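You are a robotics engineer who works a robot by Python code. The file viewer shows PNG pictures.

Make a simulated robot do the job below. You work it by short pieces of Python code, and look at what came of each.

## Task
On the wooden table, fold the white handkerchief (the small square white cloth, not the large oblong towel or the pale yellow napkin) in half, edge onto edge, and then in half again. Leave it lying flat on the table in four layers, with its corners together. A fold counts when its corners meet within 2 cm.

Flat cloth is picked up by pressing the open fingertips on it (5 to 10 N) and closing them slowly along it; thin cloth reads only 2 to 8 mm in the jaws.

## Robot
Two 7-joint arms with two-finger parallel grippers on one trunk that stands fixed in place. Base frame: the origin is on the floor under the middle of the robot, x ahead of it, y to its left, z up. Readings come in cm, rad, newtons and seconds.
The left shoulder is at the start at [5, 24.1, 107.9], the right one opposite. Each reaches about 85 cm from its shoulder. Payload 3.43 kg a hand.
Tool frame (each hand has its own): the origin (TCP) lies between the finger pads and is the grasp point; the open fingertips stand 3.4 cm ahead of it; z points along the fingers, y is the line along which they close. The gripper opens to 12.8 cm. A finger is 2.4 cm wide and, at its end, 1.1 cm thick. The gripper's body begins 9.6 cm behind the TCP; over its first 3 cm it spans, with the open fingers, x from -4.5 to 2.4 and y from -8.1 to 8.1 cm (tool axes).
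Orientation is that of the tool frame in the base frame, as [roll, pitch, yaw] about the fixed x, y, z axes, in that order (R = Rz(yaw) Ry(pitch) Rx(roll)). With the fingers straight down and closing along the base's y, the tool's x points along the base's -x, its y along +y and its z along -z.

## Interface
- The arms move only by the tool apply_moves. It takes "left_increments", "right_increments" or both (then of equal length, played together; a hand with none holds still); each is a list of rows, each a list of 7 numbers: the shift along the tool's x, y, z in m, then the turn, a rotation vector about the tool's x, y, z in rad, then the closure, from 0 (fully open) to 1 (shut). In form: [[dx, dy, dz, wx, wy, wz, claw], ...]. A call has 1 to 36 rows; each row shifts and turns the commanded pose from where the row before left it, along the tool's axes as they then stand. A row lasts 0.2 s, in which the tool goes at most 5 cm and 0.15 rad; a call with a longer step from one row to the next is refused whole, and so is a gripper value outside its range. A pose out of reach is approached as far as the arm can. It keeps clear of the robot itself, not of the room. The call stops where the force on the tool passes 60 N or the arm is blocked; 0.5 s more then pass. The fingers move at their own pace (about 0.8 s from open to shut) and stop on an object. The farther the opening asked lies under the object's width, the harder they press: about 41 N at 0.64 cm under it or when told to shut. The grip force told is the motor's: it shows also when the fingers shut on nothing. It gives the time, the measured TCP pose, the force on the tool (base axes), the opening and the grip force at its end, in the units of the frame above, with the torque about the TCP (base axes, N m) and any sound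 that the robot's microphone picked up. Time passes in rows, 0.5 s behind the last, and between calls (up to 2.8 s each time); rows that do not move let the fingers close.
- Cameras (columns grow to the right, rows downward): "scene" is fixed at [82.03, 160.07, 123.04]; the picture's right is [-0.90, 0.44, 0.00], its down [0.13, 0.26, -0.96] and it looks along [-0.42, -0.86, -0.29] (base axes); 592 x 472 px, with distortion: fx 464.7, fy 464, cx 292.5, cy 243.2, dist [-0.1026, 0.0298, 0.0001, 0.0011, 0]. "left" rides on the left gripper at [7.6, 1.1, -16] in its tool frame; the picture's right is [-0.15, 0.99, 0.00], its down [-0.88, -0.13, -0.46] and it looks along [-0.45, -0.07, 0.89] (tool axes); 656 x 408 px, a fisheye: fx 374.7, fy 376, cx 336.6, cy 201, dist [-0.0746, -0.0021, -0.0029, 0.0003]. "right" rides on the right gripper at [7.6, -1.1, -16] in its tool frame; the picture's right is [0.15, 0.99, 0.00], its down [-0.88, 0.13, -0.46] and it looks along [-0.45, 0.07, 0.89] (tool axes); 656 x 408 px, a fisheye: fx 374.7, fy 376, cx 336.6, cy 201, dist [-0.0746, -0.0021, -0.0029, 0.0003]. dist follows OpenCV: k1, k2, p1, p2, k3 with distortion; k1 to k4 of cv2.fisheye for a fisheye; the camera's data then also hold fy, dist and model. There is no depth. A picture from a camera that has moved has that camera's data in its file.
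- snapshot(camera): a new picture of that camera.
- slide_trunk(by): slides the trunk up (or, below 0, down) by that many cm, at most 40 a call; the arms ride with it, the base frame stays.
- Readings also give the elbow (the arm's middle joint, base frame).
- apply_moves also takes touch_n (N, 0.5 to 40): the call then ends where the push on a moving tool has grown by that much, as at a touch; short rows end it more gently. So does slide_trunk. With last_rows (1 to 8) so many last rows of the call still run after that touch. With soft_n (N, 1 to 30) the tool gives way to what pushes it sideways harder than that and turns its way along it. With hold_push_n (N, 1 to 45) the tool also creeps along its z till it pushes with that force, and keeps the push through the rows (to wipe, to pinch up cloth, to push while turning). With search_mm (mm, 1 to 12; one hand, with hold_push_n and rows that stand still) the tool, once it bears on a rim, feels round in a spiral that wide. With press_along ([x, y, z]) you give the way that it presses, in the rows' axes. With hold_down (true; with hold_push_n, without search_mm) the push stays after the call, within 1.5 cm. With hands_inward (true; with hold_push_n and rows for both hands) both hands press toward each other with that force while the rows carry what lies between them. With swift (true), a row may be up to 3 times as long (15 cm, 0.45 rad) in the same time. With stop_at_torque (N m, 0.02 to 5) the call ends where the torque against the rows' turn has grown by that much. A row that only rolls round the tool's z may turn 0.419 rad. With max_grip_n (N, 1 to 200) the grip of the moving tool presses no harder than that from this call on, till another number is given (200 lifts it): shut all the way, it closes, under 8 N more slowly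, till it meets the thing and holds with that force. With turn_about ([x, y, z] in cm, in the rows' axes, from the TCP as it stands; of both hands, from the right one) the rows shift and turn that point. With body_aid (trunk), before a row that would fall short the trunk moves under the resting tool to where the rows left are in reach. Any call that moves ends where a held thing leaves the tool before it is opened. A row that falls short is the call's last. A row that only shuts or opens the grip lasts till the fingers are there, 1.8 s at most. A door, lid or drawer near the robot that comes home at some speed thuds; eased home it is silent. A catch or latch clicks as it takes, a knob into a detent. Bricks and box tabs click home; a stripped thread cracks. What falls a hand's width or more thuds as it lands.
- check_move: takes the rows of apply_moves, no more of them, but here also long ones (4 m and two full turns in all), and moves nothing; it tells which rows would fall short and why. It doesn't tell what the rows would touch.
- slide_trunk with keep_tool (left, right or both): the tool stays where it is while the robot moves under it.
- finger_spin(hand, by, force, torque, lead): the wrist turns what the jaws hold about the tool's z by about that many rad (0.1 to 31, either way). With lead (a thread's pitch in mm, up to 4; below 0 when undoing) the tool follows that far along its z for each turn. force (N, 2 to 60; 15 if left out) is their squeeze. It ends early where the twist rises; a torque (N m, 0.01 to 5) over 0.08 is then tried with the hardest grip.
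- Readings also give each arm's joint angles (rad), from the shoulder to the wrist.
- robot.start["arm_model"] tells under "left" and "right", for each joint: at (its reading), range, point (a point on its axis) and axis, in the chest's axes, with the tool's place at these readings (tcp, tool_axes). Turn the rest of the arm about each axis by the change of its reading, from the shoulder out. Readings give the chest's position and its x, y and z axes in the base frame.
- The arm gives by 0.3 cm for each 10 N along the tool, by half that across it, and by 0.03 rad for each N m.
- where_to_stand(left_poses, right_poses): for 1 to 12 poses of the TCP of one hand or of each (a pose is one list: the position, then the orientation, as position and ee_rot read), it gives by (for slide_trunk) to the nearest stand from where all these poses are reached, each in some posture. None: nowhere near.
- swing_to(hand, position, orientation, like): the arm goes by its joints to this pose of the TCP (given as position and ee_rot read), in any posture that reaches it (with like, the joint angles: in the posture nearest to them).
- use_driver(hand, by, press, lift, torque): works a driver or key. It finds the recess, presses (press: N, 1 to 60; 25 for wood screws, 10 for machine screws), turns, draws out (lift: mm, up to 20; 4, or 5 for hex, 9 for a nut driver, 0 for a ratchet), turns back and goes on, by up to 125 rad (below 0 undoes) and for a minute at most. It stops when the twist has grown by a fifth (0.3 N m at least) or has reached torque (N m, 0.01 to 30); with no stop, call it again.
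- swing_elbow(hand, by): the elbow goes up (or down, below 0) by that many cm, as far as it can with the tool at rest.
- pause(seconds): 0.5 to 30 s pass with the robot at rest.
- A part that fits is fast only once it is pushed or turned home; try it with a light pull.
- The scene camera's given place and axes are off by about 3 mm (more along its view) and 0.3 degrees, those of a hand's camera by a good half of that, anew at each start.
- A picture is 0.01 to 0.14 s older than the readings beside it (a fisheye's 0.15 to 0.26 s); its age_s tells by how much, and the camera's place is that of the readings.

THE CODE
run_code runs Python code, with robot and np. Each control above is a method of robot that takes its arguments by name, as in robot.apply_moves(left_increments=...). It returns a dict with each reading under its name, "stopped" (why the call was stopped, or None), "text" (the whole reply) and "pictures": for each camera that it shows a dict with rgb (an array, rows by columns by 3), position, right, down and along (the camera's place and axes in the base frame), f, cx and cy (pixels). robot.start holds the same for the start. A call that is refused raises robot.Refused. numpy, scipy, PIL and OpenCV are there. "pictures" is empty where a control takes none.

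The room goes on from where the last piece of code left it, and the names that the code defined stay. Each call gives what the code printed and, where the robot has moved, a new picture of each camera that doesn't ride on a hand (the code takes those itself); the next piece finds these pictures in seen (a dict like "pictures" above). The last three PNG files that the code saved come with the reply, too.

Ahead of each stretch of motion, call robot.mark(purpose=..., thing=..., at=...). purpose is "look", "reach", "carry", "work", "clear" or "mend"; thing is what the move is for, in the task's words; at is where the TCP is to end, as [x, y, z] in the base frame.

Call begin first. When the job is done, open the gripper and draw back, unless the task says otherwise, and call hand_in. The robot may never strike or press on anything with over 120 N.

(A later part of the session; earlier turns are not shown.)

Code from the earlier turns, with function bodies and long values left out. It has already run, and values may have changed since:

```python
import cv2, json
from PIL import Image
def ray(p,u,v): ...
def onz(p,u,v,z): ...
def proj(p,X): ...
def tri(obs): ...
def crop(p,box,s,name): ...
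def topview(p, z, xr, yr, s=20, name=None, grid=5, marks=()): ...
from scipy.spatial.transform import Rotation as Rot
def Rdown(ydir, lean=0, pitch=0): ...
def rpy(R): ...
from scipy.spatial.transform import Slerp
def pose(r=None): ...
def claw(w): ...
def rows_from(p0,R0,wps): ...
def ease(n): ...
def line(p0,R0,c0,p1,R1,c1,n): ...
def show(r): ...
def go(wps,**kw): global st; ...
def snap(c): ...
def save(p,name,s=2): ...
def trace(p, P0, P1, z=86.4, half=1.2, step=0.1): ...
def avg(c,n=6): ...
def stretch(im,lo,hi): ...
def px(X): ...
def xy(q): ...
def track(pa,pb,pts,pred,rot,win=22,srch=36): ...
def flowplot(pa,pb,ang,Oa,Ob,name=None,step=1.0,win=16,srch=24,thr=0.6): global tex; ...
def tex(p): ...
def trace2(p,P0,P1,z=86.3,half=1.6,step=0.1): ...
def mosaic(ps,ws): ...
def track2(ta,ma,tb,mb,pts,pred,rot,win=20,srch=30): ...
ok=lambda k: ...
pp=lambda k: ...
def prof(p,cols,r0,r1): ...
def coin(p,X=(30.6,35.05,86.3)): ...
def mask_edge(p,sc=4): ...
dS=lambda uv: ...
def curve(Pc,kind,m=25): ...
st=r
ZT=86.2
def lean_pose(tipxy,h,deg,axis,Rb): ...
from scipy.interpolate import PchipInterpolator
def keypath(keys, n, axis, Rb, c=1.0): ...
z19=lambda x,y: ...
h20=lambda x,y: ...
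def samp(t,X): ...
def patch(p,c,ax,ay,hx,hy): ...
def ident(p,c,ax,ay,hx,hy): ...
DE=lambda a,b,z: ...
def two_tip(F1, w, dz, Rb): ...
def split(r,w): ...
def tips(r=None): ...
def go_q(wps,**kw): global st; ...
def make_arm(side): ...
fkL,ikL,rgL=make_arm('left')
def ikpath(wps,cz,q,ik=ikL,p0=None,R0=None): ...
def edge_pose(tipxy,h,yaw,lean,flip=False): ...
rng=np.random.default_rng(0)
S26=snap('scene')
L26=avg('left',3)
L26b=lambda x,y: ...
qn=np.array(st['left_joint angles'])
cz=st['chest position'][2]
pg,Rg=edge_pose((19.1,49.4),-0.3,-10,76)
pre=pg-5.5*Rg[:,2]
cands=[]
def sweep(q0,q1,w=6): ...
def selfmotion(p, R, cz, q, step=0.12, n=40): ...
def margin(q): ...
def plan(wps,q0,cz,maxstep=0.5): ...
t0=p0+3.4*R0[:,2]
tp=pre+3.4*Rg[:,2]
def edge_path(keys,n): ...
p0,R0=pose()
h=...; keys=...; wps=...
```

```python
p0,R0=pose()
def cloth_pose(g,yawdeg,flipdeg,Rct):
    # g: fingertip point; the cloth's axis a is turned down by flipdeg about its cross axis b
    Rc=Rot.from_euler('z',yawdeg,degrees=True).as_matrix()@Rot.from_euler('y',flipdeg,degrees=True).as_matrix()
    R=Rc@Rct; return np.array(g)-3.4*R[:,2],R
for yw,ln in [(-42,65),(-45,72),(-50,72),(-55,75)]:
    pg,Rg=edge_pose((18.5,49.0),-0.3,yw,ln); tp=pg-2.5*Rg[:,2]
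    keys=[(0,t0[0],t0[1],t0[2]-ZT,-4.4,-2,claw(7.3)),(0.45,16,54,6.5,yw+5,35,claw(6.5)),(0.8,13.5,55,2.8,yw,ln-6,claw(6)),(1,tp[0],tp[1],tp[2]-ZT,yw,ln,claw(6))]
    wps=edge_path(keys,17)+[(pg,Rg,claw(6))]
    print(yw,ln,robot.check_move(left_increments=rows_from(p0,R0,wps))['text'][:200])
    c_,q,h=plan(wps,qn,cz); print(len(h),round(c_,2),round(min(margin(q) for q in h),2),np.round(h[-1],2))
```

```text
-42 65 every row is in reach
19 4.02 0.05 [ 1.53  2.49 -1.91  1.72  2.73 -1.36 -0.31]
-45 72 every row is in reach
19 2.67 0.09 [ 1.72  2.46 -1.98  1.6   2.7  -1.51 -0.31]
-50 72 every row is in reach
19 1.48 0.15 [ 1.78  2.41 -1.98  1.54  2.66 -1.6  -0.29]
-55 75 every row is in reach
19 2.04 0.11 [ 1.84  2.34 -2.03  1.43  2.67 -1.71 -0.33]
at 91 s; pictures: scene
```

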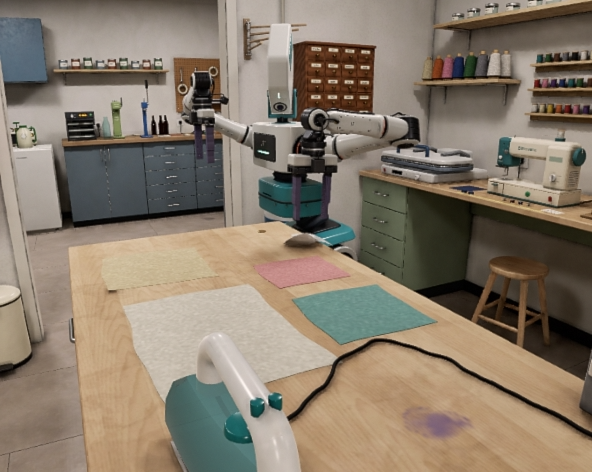

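```python
YW,LN=-46,72
dg=np.array([np.cos(np.radians(YW)),np.sin(np.radians(YW))]); TG=np.array([18.5,49.0])
pg,Rg=edge_pose(TG,-0.2,YW,LN)
keys=[(0,t0[0],t0[1],t0[2]-ZT,-4.4,-2,claw(7.3)),(0.45,15.5,54,6.5,YW+5,35,claw(6.5)),(0.8,12.6,55,2.0,YW,LN-5,claw(6)),(1,*(TG-5.5*dg),0.1,YW,LN,claw(6))]
wps=edge_path(keys,19)
ck=robot.check_move(left_increments=rows_from(p0,R0,wps+[(pg,Rg,claw(6))]))['text']; print(ck)
if 'every row' in ck:
    robot.mark(purpose='reach',thing='white handkerchief',at=[round(float(x),1) for x in pg])
    r=go(wps)
    S27=snap('scene'); L27=snap('left'); save(L27,'a.png'); crop(S27,(260,190,430,290),7,'b.png')
```

```text
every row is in reach
stopped None; clock 95.0; left_position [12.35, 55.14, 87.46]; left_ee_rot [-1.887, -0.004, -2.374]; left_wrist_force [0.6, -1.1, 0.1]; left_torque [0.02, 0.0, -0.01]; left_width 6.07; left_grip_force 0.1; left_joint angles [2.004, 2.494, -1.843, 1.377, 2.461, -1.826, -0.154]; left_elbow [-16.17, 44.4, 97.17]; chest position [-0.05, 0.01, 107.79];
at 95 s; pictures: scene, a.png, b.png
```

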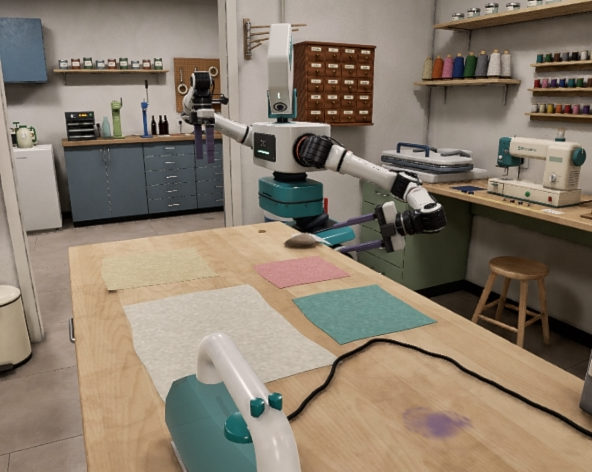

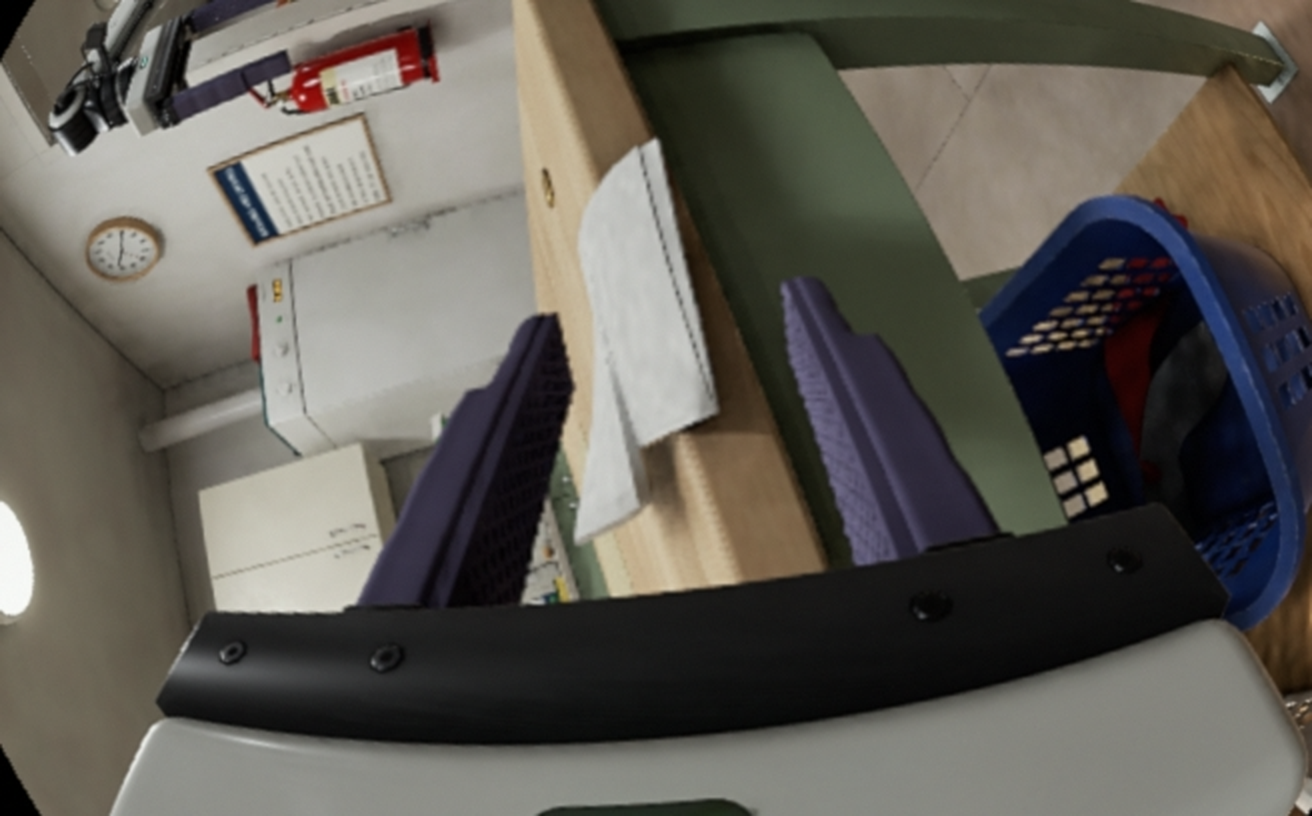

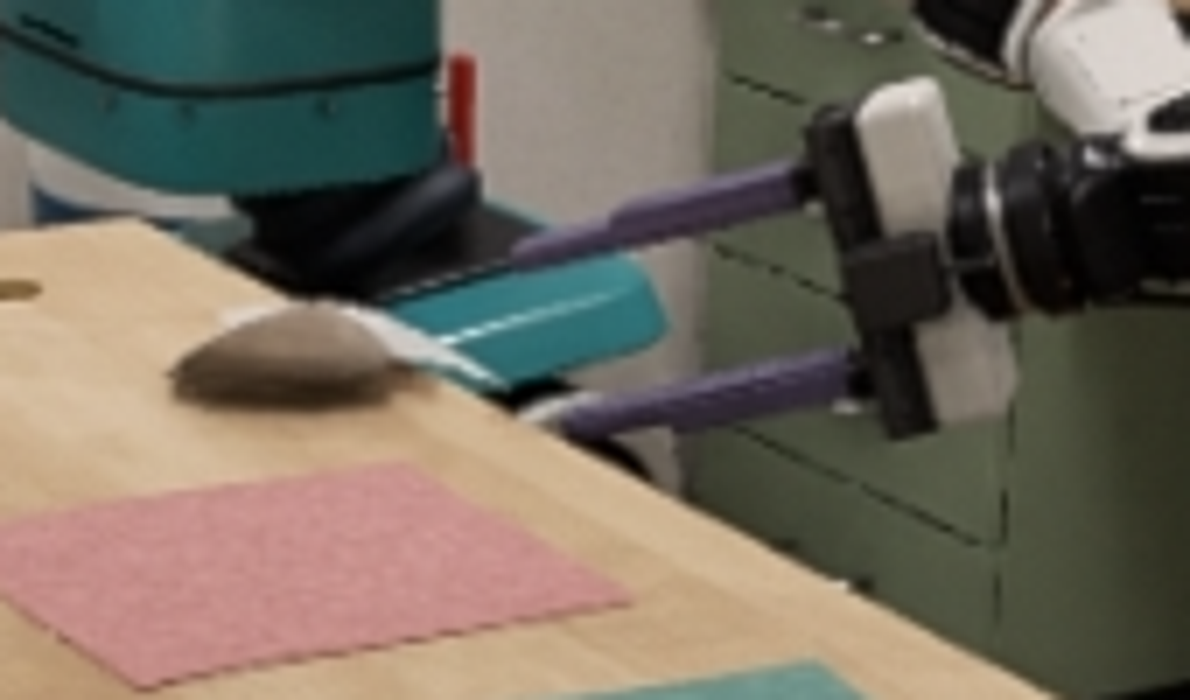

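```python
Dc,er=tri([(L26,*L26b(547,636)),(L27,*h20(657,139))]); print('D',np.round(Dc,2),er)
Fc,er=tri([(L26,*L26b(333,590)),(L27,*h20(718,411)),(S26,230+720/7-.5,190+390/7-.5)]); print('fold',np.round(Fc,2),er)
mid=(Dc+Fc)/2; print(mid)
t1,t2=tips(); print(t1,t2)
p0,R0=pose()
pg,Rg=edge_pose((18.45,49.1),-0.25,YW,LN)
for sx in (-1.2,1.2): print('closed tip corner',np.round(pg+Rg@[sx,0,3.4],2))
print('lower pad',np.round(pg+Rg@[0,3,3.4],2),np.round(pg+Rg@[0,3,0],2))
```

```text
D [15.17 45.48 84.3 ] [0.05, 0.05]
fold [17.44 54.51 85.38] [0.17, 0.31, 0.35]
[16.30609341 49.99695765 84.84251975]
[13.82882407 53.58238342 83.09054523] [15.35294198 52.04115913 89.71493896]
closed tip corner [19.31 49.93 85.95]
closed tip corner [17.59 48.27 85.95]
lower pad [17.81 49.77 83.1 ] [15.56 52.09 84.15]
at 95 s; pictures: none, as the robot has not moved
```

```python
wps=line(p0,R0,claw(6),pg,Rg,claw(5.5),6)+[(pg,Rg,claw(w)) for w in (4.2,2.8,1.6,0.7)]+[(pg,Rg,1.0)]*2
r=go(wps,max_grip_n=20)
S28=snap('scene'); L28=snap('left'); save(L28,'a.png'); crop(S28,(260,190,430,290),7,'b.png')
```

```text
stopped None; clock 99.9; left_position [16.54, 51.29, 87.48]; left_ee_rot [-1.848, 0.001, -2.376]; left_wrist_force [1.9, -2.7, 11.4]; left_torque [-0.72, -0.57, 0.01]; left_width 0.5; left_grip_force 31.1; left_joint angles [2.044, 2.539, -1.902, 1.571, 2.473, -1.682, -0.082]; left_elbow [-16.73, 43.27, 96.16]; chest position [0.02, -0.11, 107.62];
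at 100 s; pictures: scene, a.png, b.png
```

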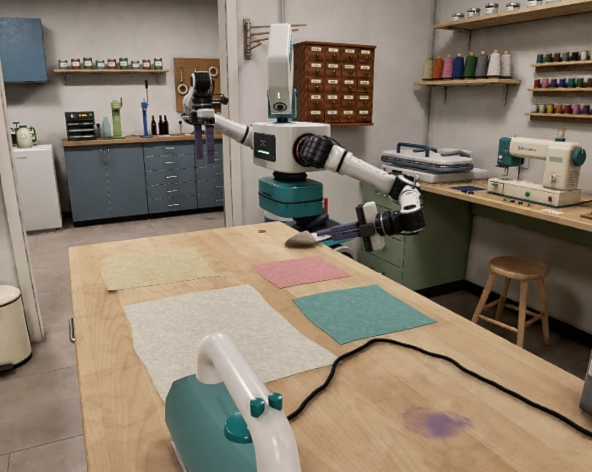

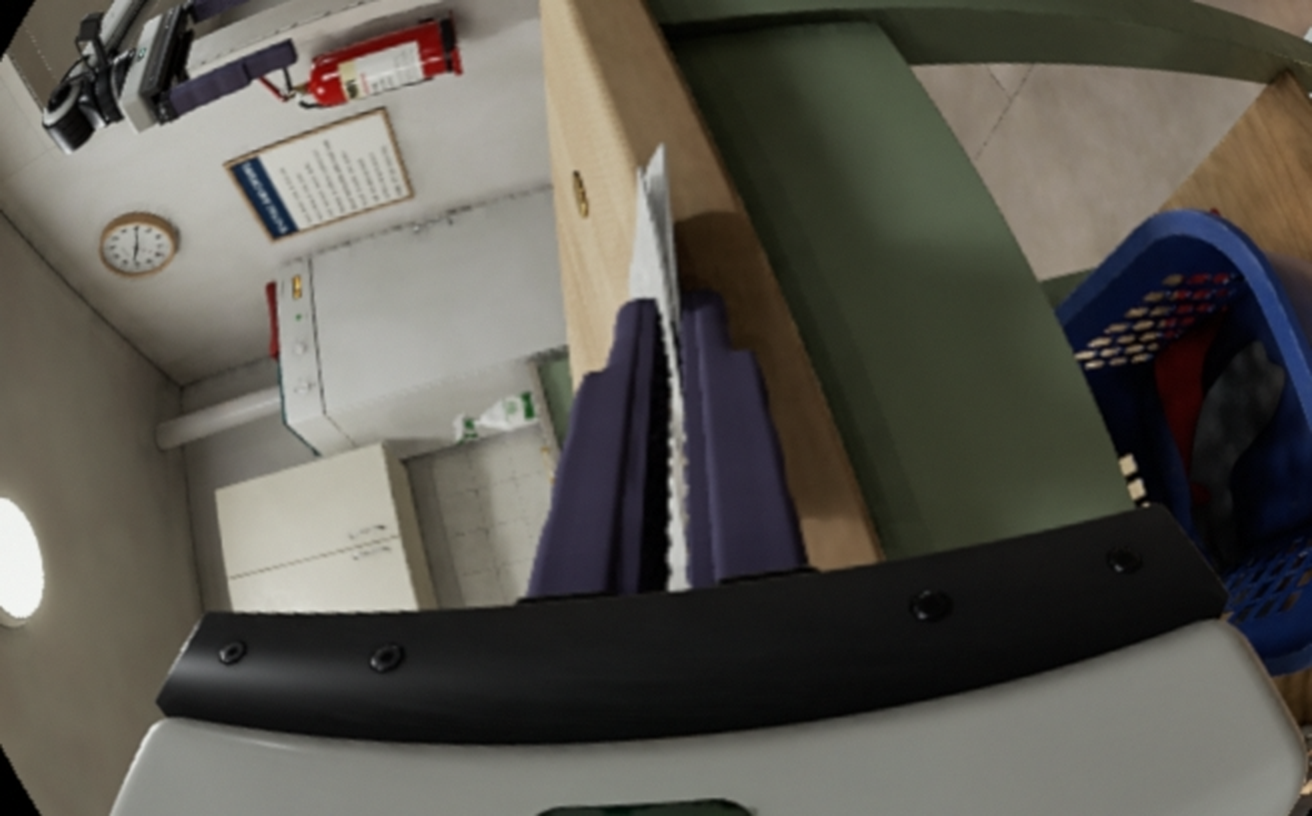

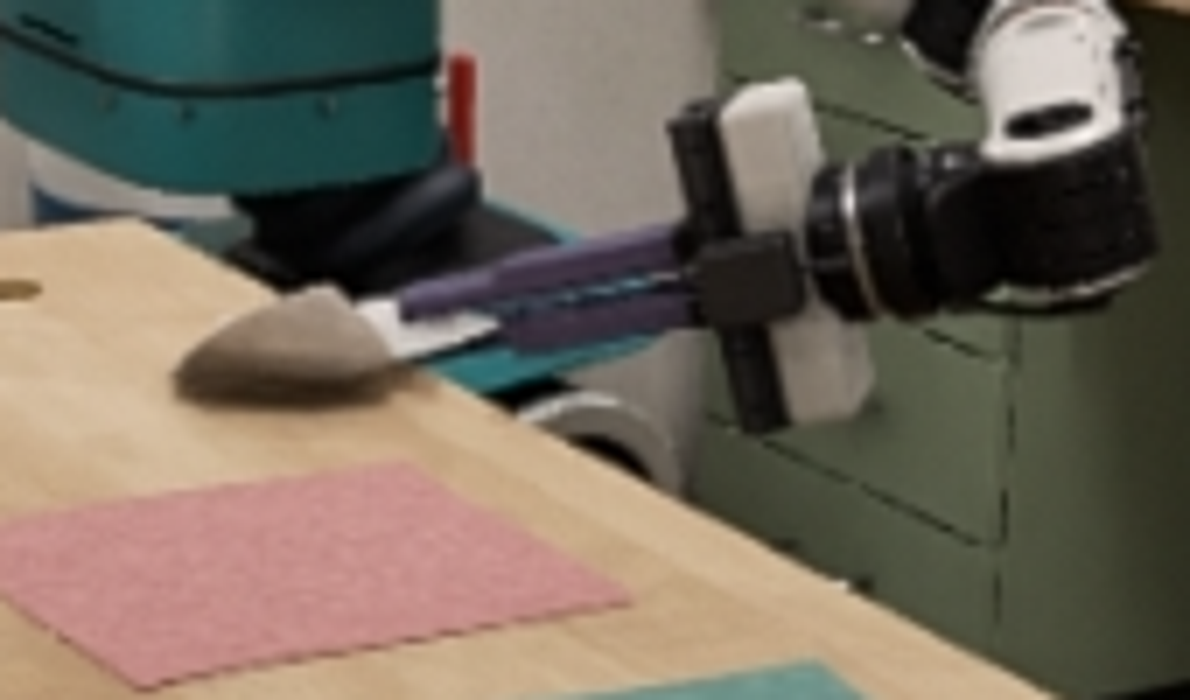

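```python
p0,R0=pose(); g0=p0+3.4*R0[:,2]
n_c=-Rg[:,1]; a_c=np.array([np.cos(np.radians(-8)),np.sin(np.radians(-8)),0]); a_c-=n_c*(a_c@n_c); a_c/=np.linalg.norm(a_c)
Rc0=np.stack([a_c,np.cross(n_c,a_c),n_c],1); Rct=Rc0.T@Rg; print(np.round(Rct,2))
ph,Rh=cloth_pose([28,49,108],-8,90,Rct)
sl=Slerp([0,1],Rot.from_matrix([R0,Rh])); f=PchipInterpolator([0,0.2,0.55,1],[g0,g0+[0,0,3.5],[21.5,49,97],[28,49,108]])
wps=[]
for s in ease(17):
    s=min(s,1); R=sl(s).as_matrix(); wps.append((f(s)-3.4*R[:,2],R,1))
ck=robot.check_move(left_increments=rows_from(p0,R0,wps))['text']; print(ck)
if 'every row' in ck:
    robot.mark(purpose='mend',thing='white handkerchief',at=[round(float(x),1) for x in ph])
    r=go(wps+wps[-1:]*2)
    S29=snap('scene'); L29=snap('left'); R29=snap('right'); save(L29,'a.png'); crop(S29,(220,130,370,270),7,'b.png'); save(R29,'c.png',1)
```

```text
[[-0.63  0.    0.77]
 [-0.77 -0.   -0.63]
 [-0.   -1.    0.  ]]
every row is in reach
stopped None; clock 104.0; left_position [28.43, 50.94, 109.96]; left_ee_rot [3.111, -0.667, -1.689]; left_wrist_force [-0.3, -0.7, -0.8]; left_torque [-0.01, -0.02, -0.01]; left_width 0.3; left_grip_force 19.0; left_joint angles [0.068, 2.215, -0.339, 1.175, 2.813, -2.009, 1.07]; left_elbow [5.77, 49.19, 125.58]; chest position [0.01, -0.06, 107.61];
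at 104 s; pictures: scene, a.png, b.png, c.png
```

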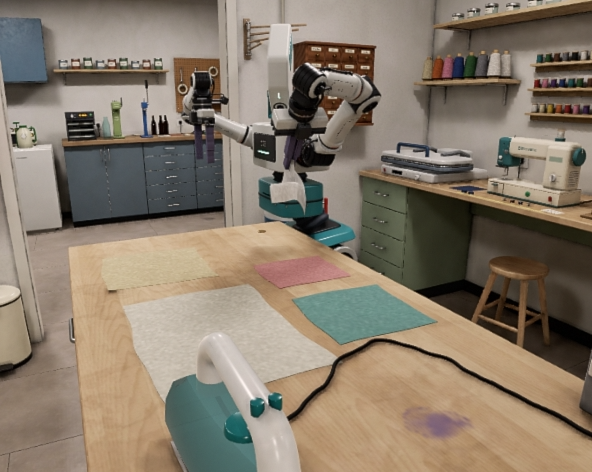

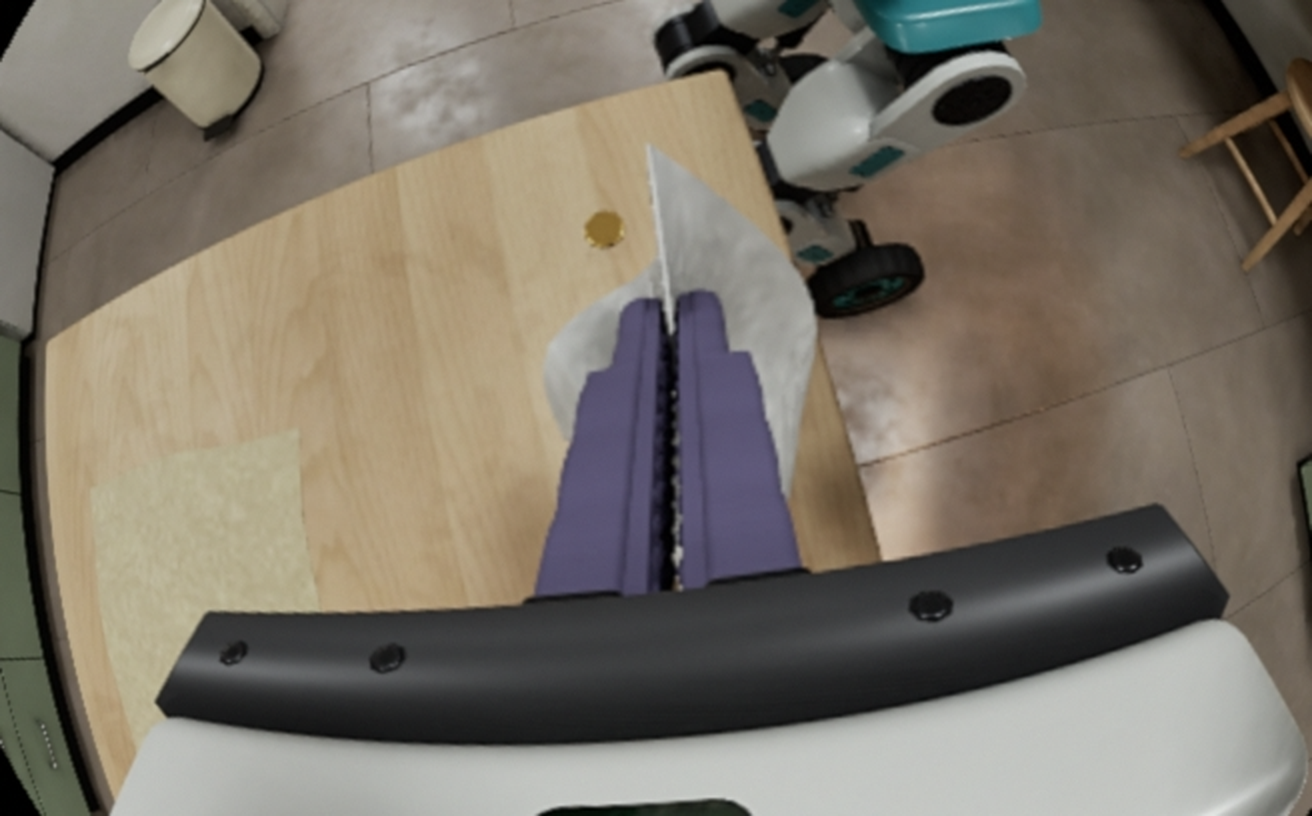

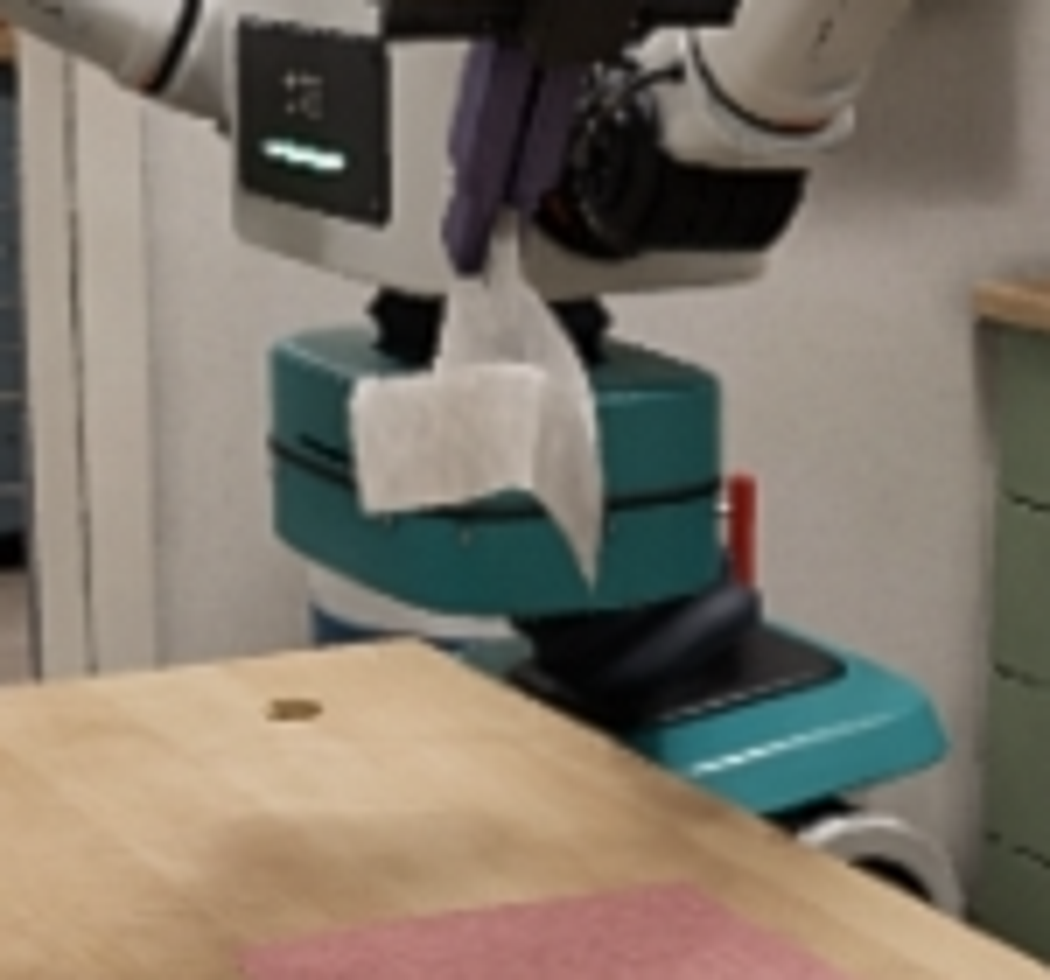

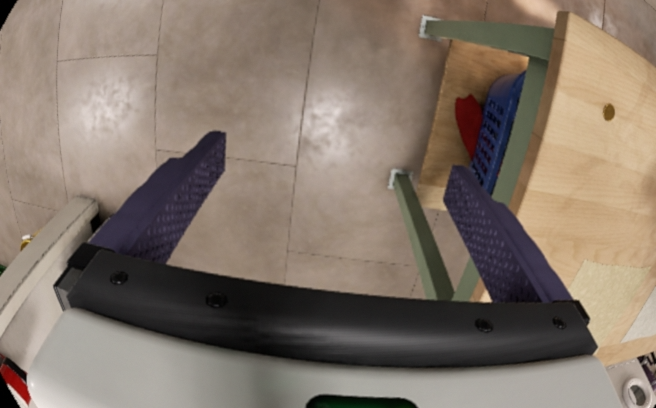

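```python
def poseR(r=None):
    r=r or st
    return np.array(r['right_position'],float),Rot.from_euler('xyz',r['right_ee_rot']).as_matrix()
def showR(r):
    for k in ['right_position','right_ee_rot','right_wrist_force','right_width','right_grip_force','right_joint angles','right_elbow']: print(k,r.get(k),end='; ')
    print()
def go2(wl=None,wr=None,**kw):
    global st
    a={}
    if wl: a['left_increments']=rows_from(*pose(),wl)
    if wr: a['right_increments']=rows_from(*poseR(),wr)
    r=robot.apply_moves(**a,**kw); st=r; show(r); showR(r); return r
def chk2(wl=None,wr=None):
    a={}
    if wl: a['left_increments']=rows_from(*pose(),wl)
    if wr: a['right_increments']=rows_from(*poseR(),wr)
    t=robot.check_move(**a)['text']; print(t[:400]); return 'every row' in t
def Rhor(yaw,down):
    z=np.array([np.cos(np.radians(yaw))*np.cos(np.radians(down)),np.sin(np.radians(yaw))*np.cos(np.radians(down)),-np.sin(np.radians(down))])
    y=np.array([np.sin(np.radians(yaw)),-np.cos(np.radians(yaw)),0]); return np.stack([np.cross(y,z),y,z],1)
p0,R0=pose(); pr0,Rr0=poseR()
pl,Rl=cloth_pose([38,16,103],0,90,Rct)
wl=line(p0,R0,1,pl,Rl,1,19)
Rr1=Rhor(90,12); pr1=np.array([39.5,-3,97])
wr=line(pr0,Rr0,0,pr1,Rr1,claw(6),19)
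chk2(wl,None); chk2(None,wr); chk2(wl,wr)
c_,q,h=plan(wl,np.array(st['left_joint angles']),st['chest position'][2]); print(np.round(h[-1],2),margin(h[-1]))
S29=avg('scene',6); crop(S29,(260,150,320,220),14,'a.png')
```

```text
every row is in reach
every row is in reach
every row is in reach
dead end
[ 0.07  2.22 -0.34  1.18  2.81 -2.01  1.07] -0.0018699999999998163
at 105 s; pictures: scene, a.png
```

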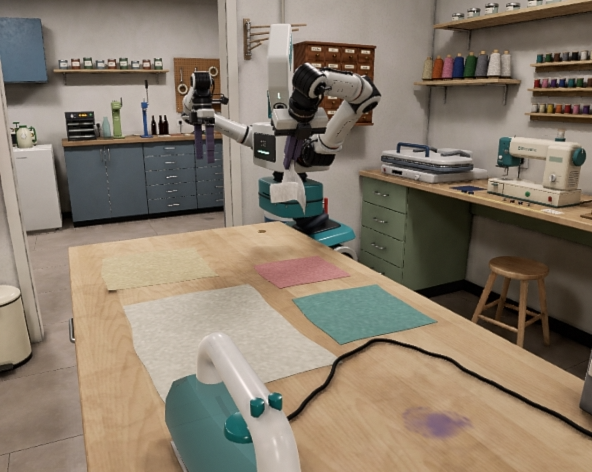

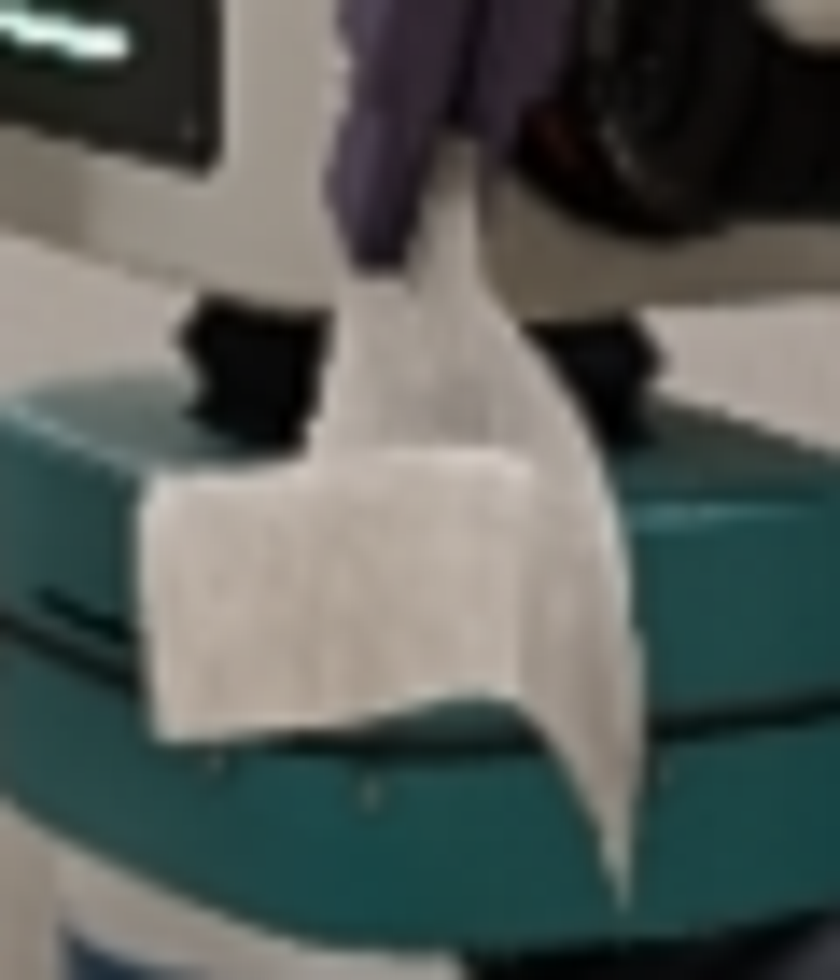

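```python
robot.mark(purpose='mend',thing='white handkerchief',at=[round(float(x),1) for x in pl])
r=go2(wl+wl[-1:]*2,wr+wr[-1:]*2)
S30=snap('scene'); L30=snap('left'); R30=snap('right'); save(R30,'a.png'); crop(S30,(160,130,290,250),8,'b.png'); save(L30,'c.png',1)
```

```text
stopped None; clock 110.5; left_position [37.97, 18.07, 105.23]; left_ee_rot [3.138, -0.687, -1.569]; left_wrist_force [-0.1, -0.4, 0.0]; left_torque [-0.06, -0.03, -0.01]; left_width 0.3; left_grip_force 19.2; left_joint angles [-0.41, 2.117, 0.67, 1.939, 2.686, -1.171, 2.1]; left_elbow [13.36, 50.16, 122.77]; chest position [-0.02, -0.03, 107.73]; 
right_position [39.43, -3.01, 97.0]; right_ee_rot [-3.13, -1.355, 1.56]; right_wrist_force [0.1, 0.3, 0.4]; right_width 6.02; right_grip_force 0.1; right_joint angles [1.148, 1.042, -1.265, 2.059, -0.641, 0.637, -1.194]; right_elbow [21.07, -49.89, 101.27];
at 111 s; pictures: scene, a.png, b.png, c.png
```

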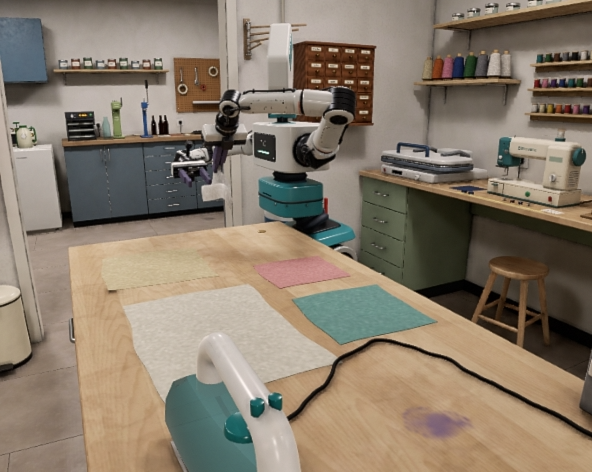

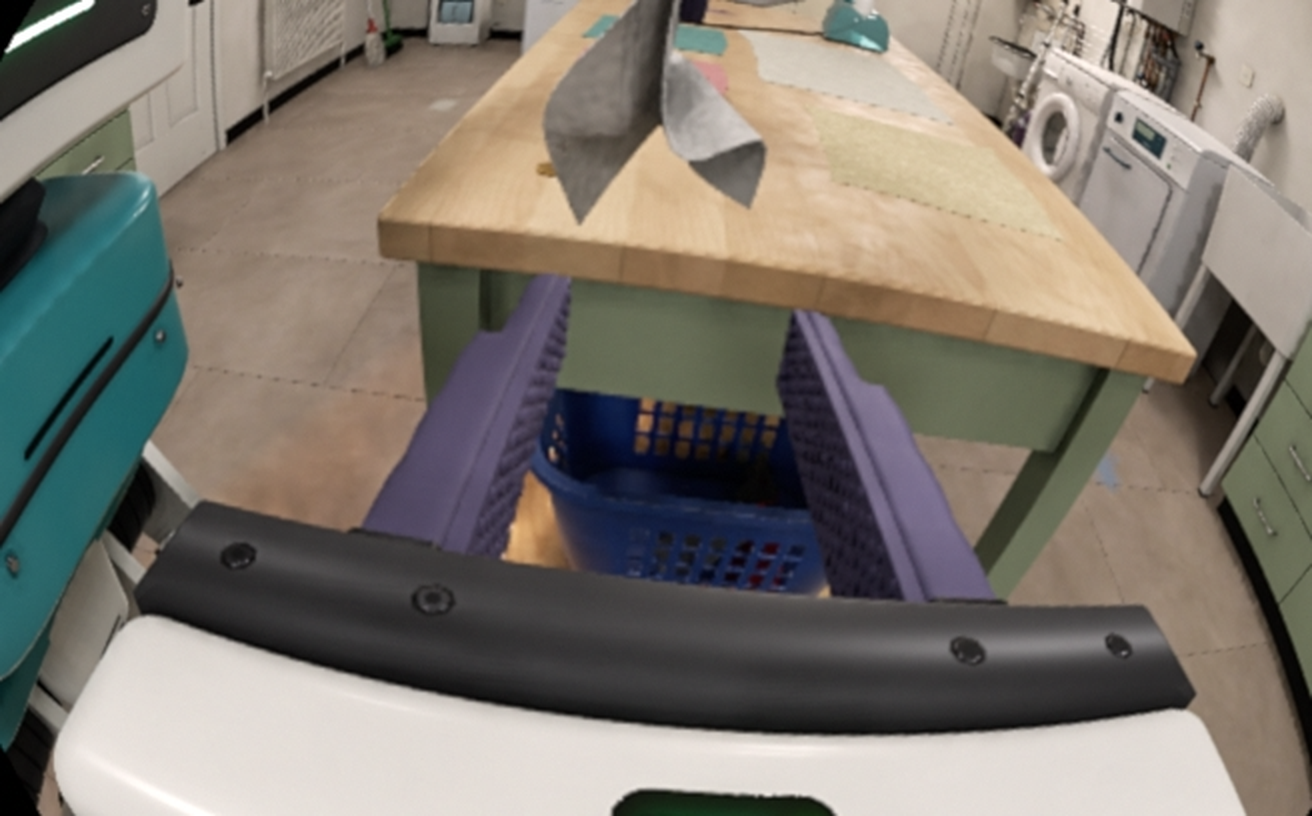

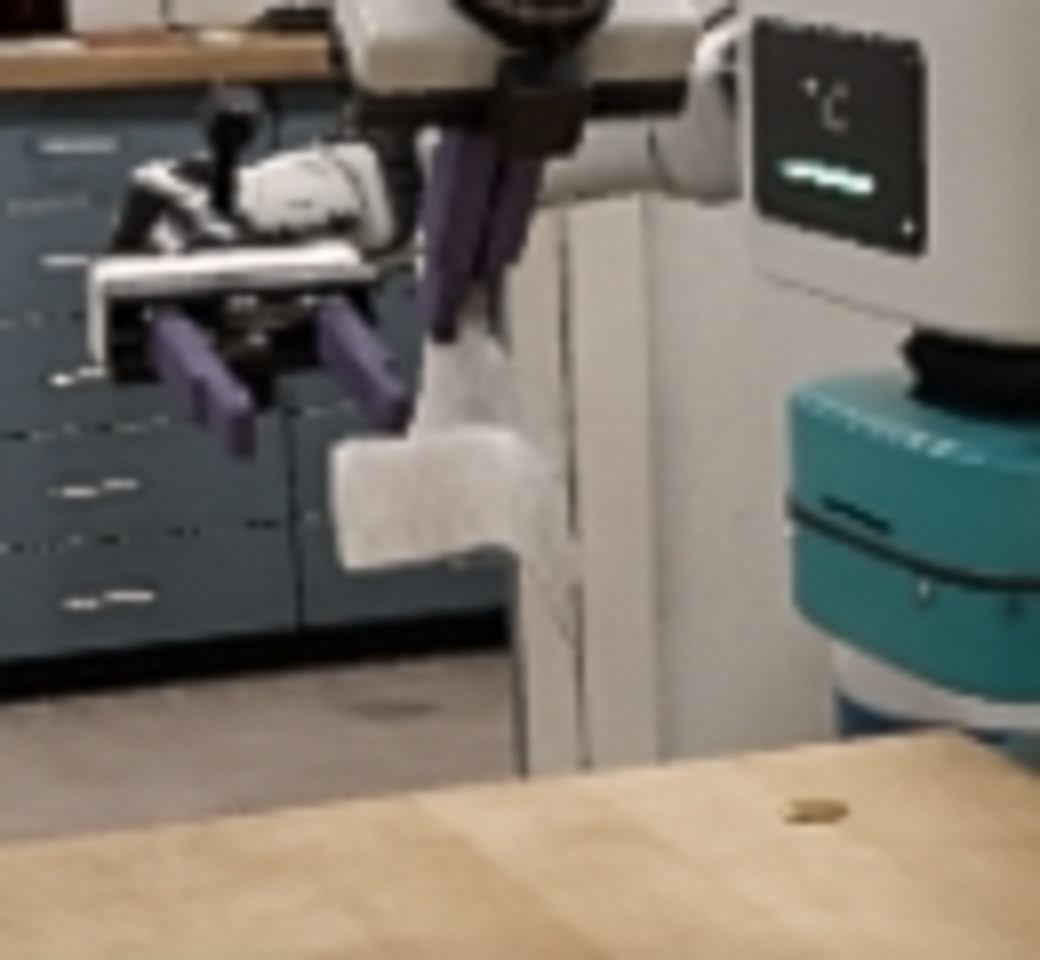

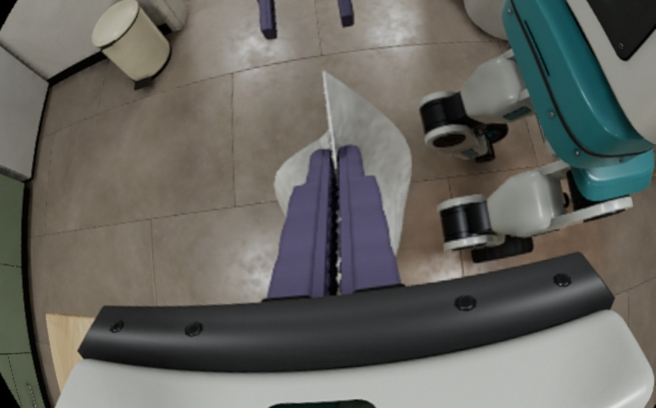

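```python
R30=avg('right',4); S30=avg('scene',6)
im=cv2.resize(R30['rgb'][0:125,255:400],None,fx=7,fy=7,interpolation=cv2.INTER_CUBIC); Image.fromarray(stretch(im,40,200)).save('a.png')
sc=lambda x,y:(160+(x+.5)/8-.5,130+(y+.5)/8-.5)
Bc,er=tri([(R30,*h20(750,207)),(S30,*sc(345,569))]); print('B',np.round(Bc,1),er)
Uc,er=tri([(R30,*h20(764,146)),(S30,*sc(333,450))]); print('upper',np.round(Uc,1),er)
Cc,er=tri([(R30,*h20(580,223)),(S30,*sc(577,660))]); print('C',np.round(Cc,1),er)
print('BCmid',tri([(R30,*h20(660,125)),(S30,*sc(490,545))]))
for nm,uv in [('B',h20(750,207)),('U',h20(764,146)),('col0',h20(690,160)),('C',h20(580,223))]:
    o_,d_=ray(R30,*uv); print(nm,[np.round(o_+d_*(y-o_[1])/d_[1],1).tolist() for y in (11,14,17)])
crop(S30,(190,160,245,220),16,'b.png')
```

```text
B [43.  15.6 93.5] [0.14, 0.14]
upper [42.5 12.4 97.9] [0.04, 0.04]
C [34.6 19.2 89.7] [0.07, 0.07]
BCmid (array([38.35773985, 20.77363561, 95.15781197]), [0.32, 0.32])
B [[42.2, 11.0, 95.6], [42.6, 14.0, 94.3], [43.1, 17.0, 93.0]]
U [[42.3, 11.0, 98.3], [42.7, 14.0, 97.3], [43.1, 17.0, 96.3]]
col0 [[39.5, 11.0, 97.2], [39.6, 14.0, 96.1], [39.8, 17.0, 95.0]]
C [[35.4, 11.0, 93.8], [35.1, 14.0, 92.3], [34.8, 17.0, 90.8]]
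at 111 s; pictures: a.png, b.png
```

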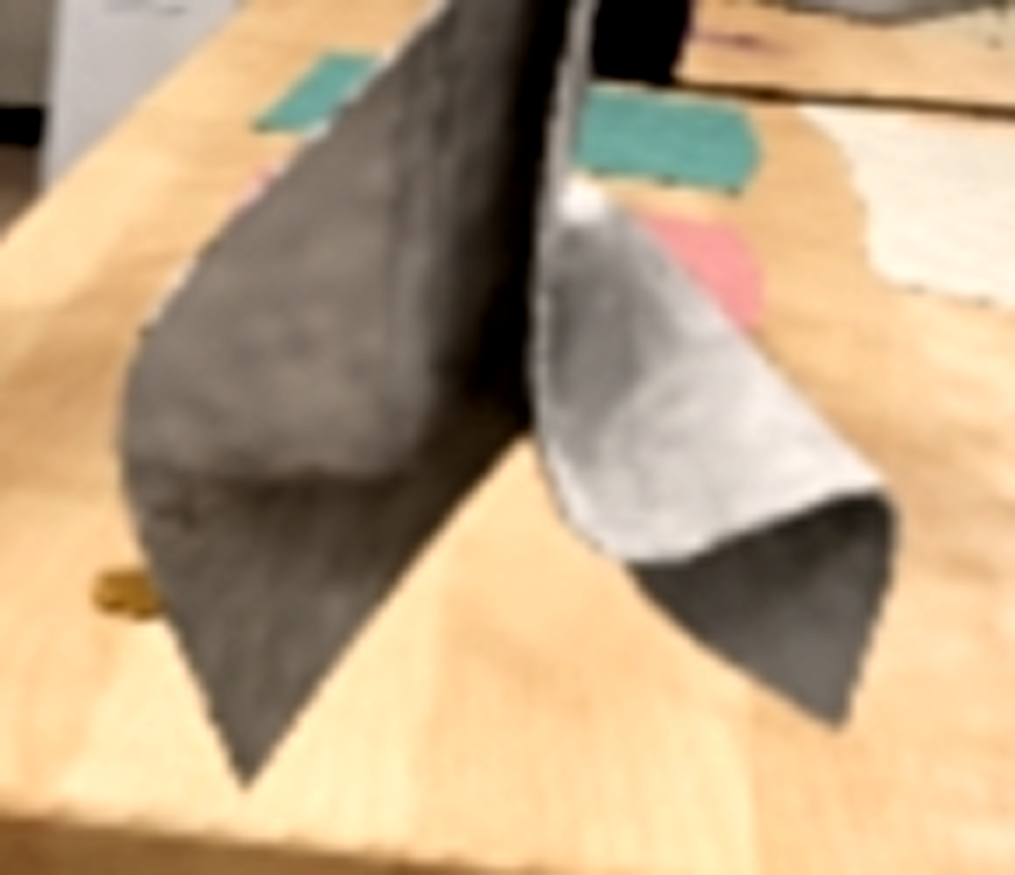

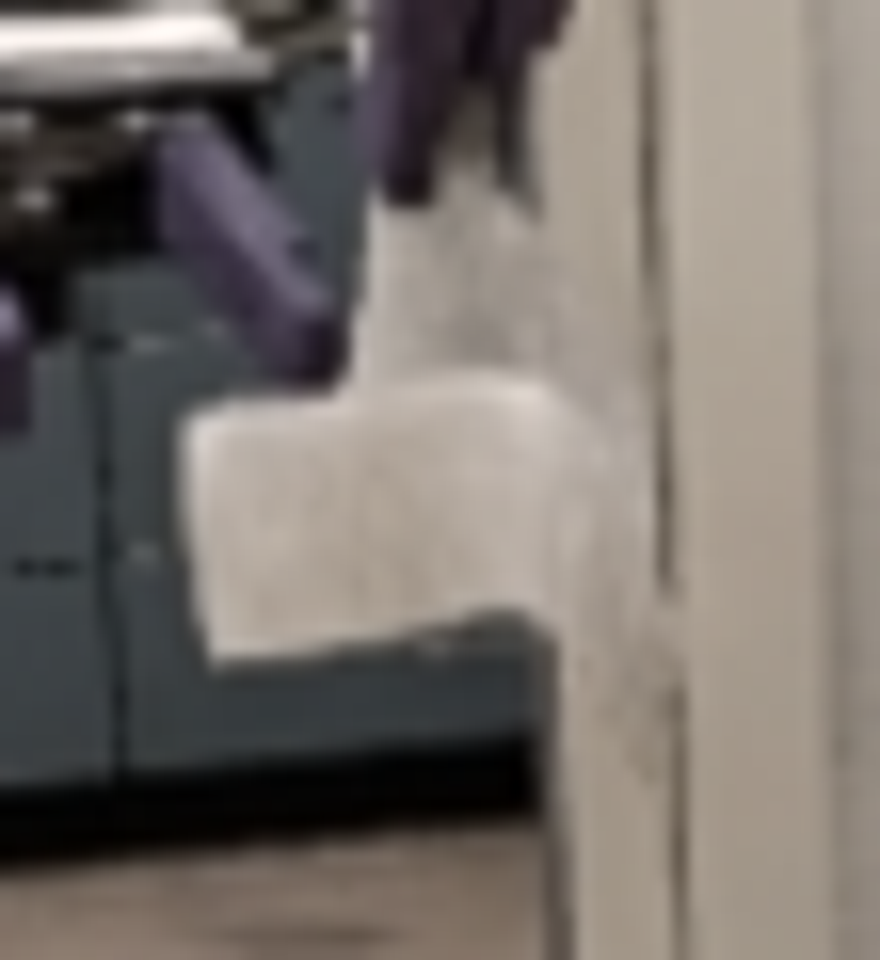

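```python
pr0,Rr0=poseR(); Rr2=Rhor(112,-5); tipR=np.array([45.3,9.5,94.0]); pr2=tipR-3.4*Rr2[:,2]
wr=line(pr0,Rr0,claw(6),pr2,Rr2,claw(4.5),8)
if chk2(None,wr):
    robot.mark(purpose='mend',thing='white handkerchief',at=[43,15,94.5])
    r=go2(None,wr)
    R31=avg('right',3); S31=avg('scene',3); save(R31,'a.png'); crop(S31,(160,130,290,250),8,'b.png')
```

```text
every row is in reach
stopped None; clock 113.5; left_position [37.97, 18.07, 105.22]; left_ee_rot [3.138, -0.687, -1.569]; left_wrist_force [0.1, -0.1, -0.4]; left_torque [-0.01, 0.0, -0.02]; left_width 0.3; left_grip_force 19.3; left_joint angles [-0.41, 2.117, 0.67, 1.939, 2.686, -1.171, 2.1]; left_elbow [13.36, 50.16, 122.77]; chest position [-0.02, -0.03, 107.73]; 
right_position [46.4, 6.31, 93.56]; right_ee_rot [0.049, -1.479, -1.238]; right_wrist_force [-0.6, 0.1, -0.1]; right_width 4.52; right_grip_force 0.0; right_joint angles [1.037, 0.354, -1.154, 1.14, -0.433, 1.272, -1.635]; right_elbow [30.87, -33.17, 93.29];
at 114 s; pictures: scene, a.png, b.png
```

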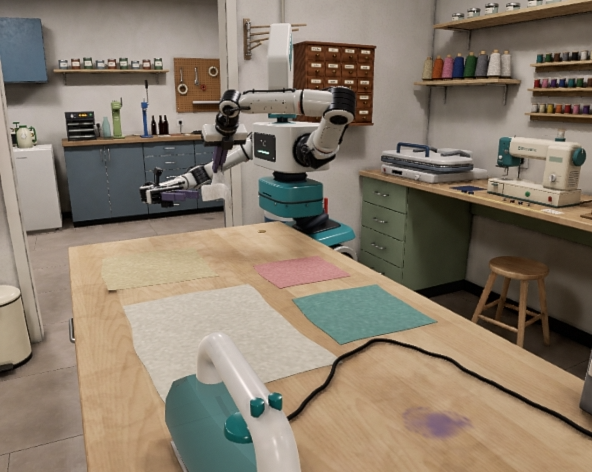

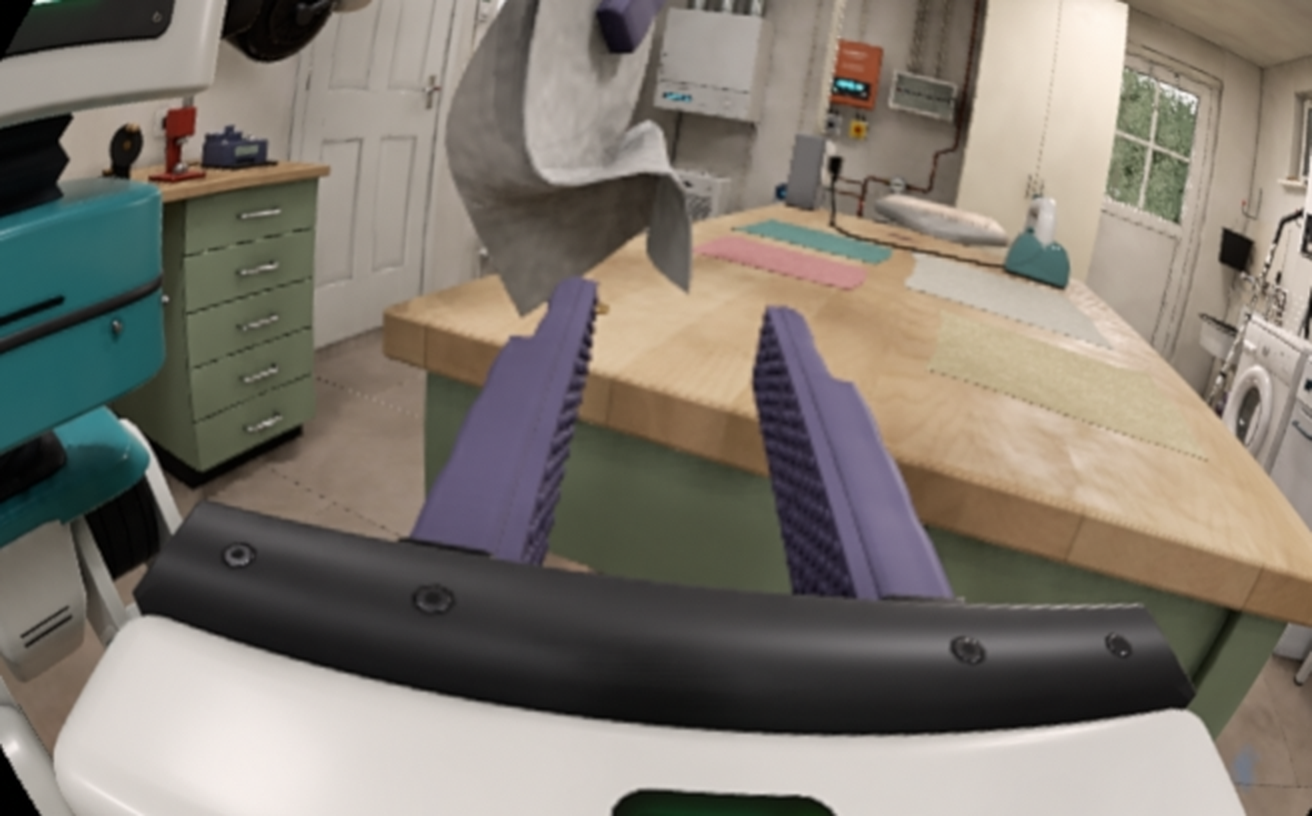

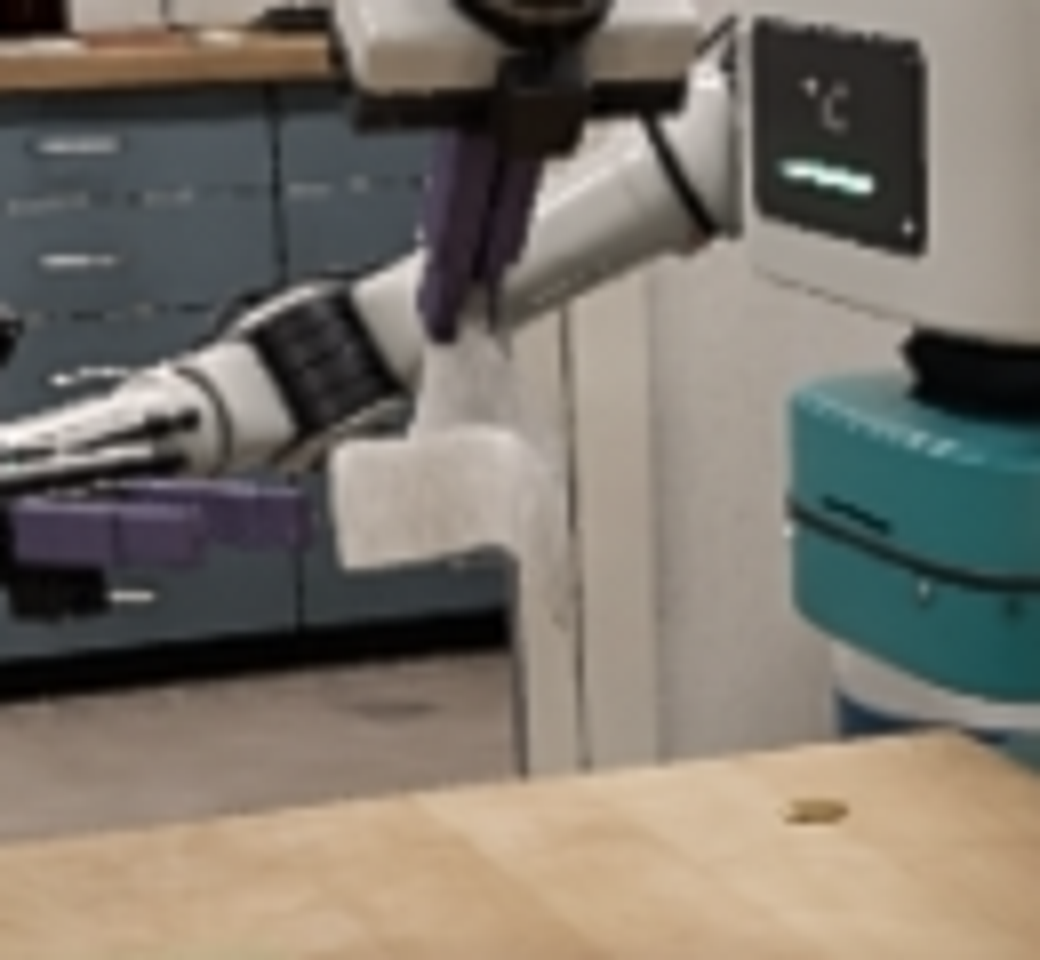

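```python
im=cv2.resize(R31['rgb'][0:170,210:370],None,fx=6,fy=6,interpolation=cv2.INTER_CUBIC); Image.fromarray(stretch(im,40,210)).save('a.png')
for nm,a_,b_,s_ in [('B',(750,207),(688,294),(345,569)),('U',(764,146),(676,176),None),('C',(580,223),(521,318),None),('BCmid',(660,125),(647,228),None)]:
    ob=[(R30,*h20(*a_)),(R31,*h20(*b_))]+([(S30,*sc(*s_))] if s_ else [])
    X,er=tri(ob); print(nm,np.round(X,1),er)
# lower edge of the flap: match points of view 31 onto the edge line in view 30
E30=[ray(R30,255+(x+.5)/7-.5,(y+.5)/7-.5) for x,y in [(838,728),(628,572)]]
nrm=np.cross(E30[0][1],E30[1][1])
for q in [(688,294),(668,277),(648,255),(647,230)]:
    o_,d_=ray(R31,*h20(*q)); t=(E30[0][0]-o_)@nrm/(d_@nrm); print(np.round(o_+t*d_,1))
print(pose()[0]+3.4*pose()[1][:,2], tri([(L30,325,71),(R31,*h20(540,-60))]))
```

```text
B [43.1 15.9 93.5] [0.22, 0.16, 0.14]
U [42.8 13.8 97.6] [0.21, 0.21]
C [34.6 18.8 89.9] [0.02, 0.02]
BCmid [38.1 24.  94.2] [0.05, 0.05]
[42.4 18.6 92.7]
[41.6 18.  93.4]
[39.9 20.  93.7]
[30.4 43.1 90.9]
[ 37.96165851  15.91364547 102.59129964] (array([ 37.81223983,  11.38205179, 105.47436584]), [0.13, 0.13])
at 114 s; pictures: a.png
```

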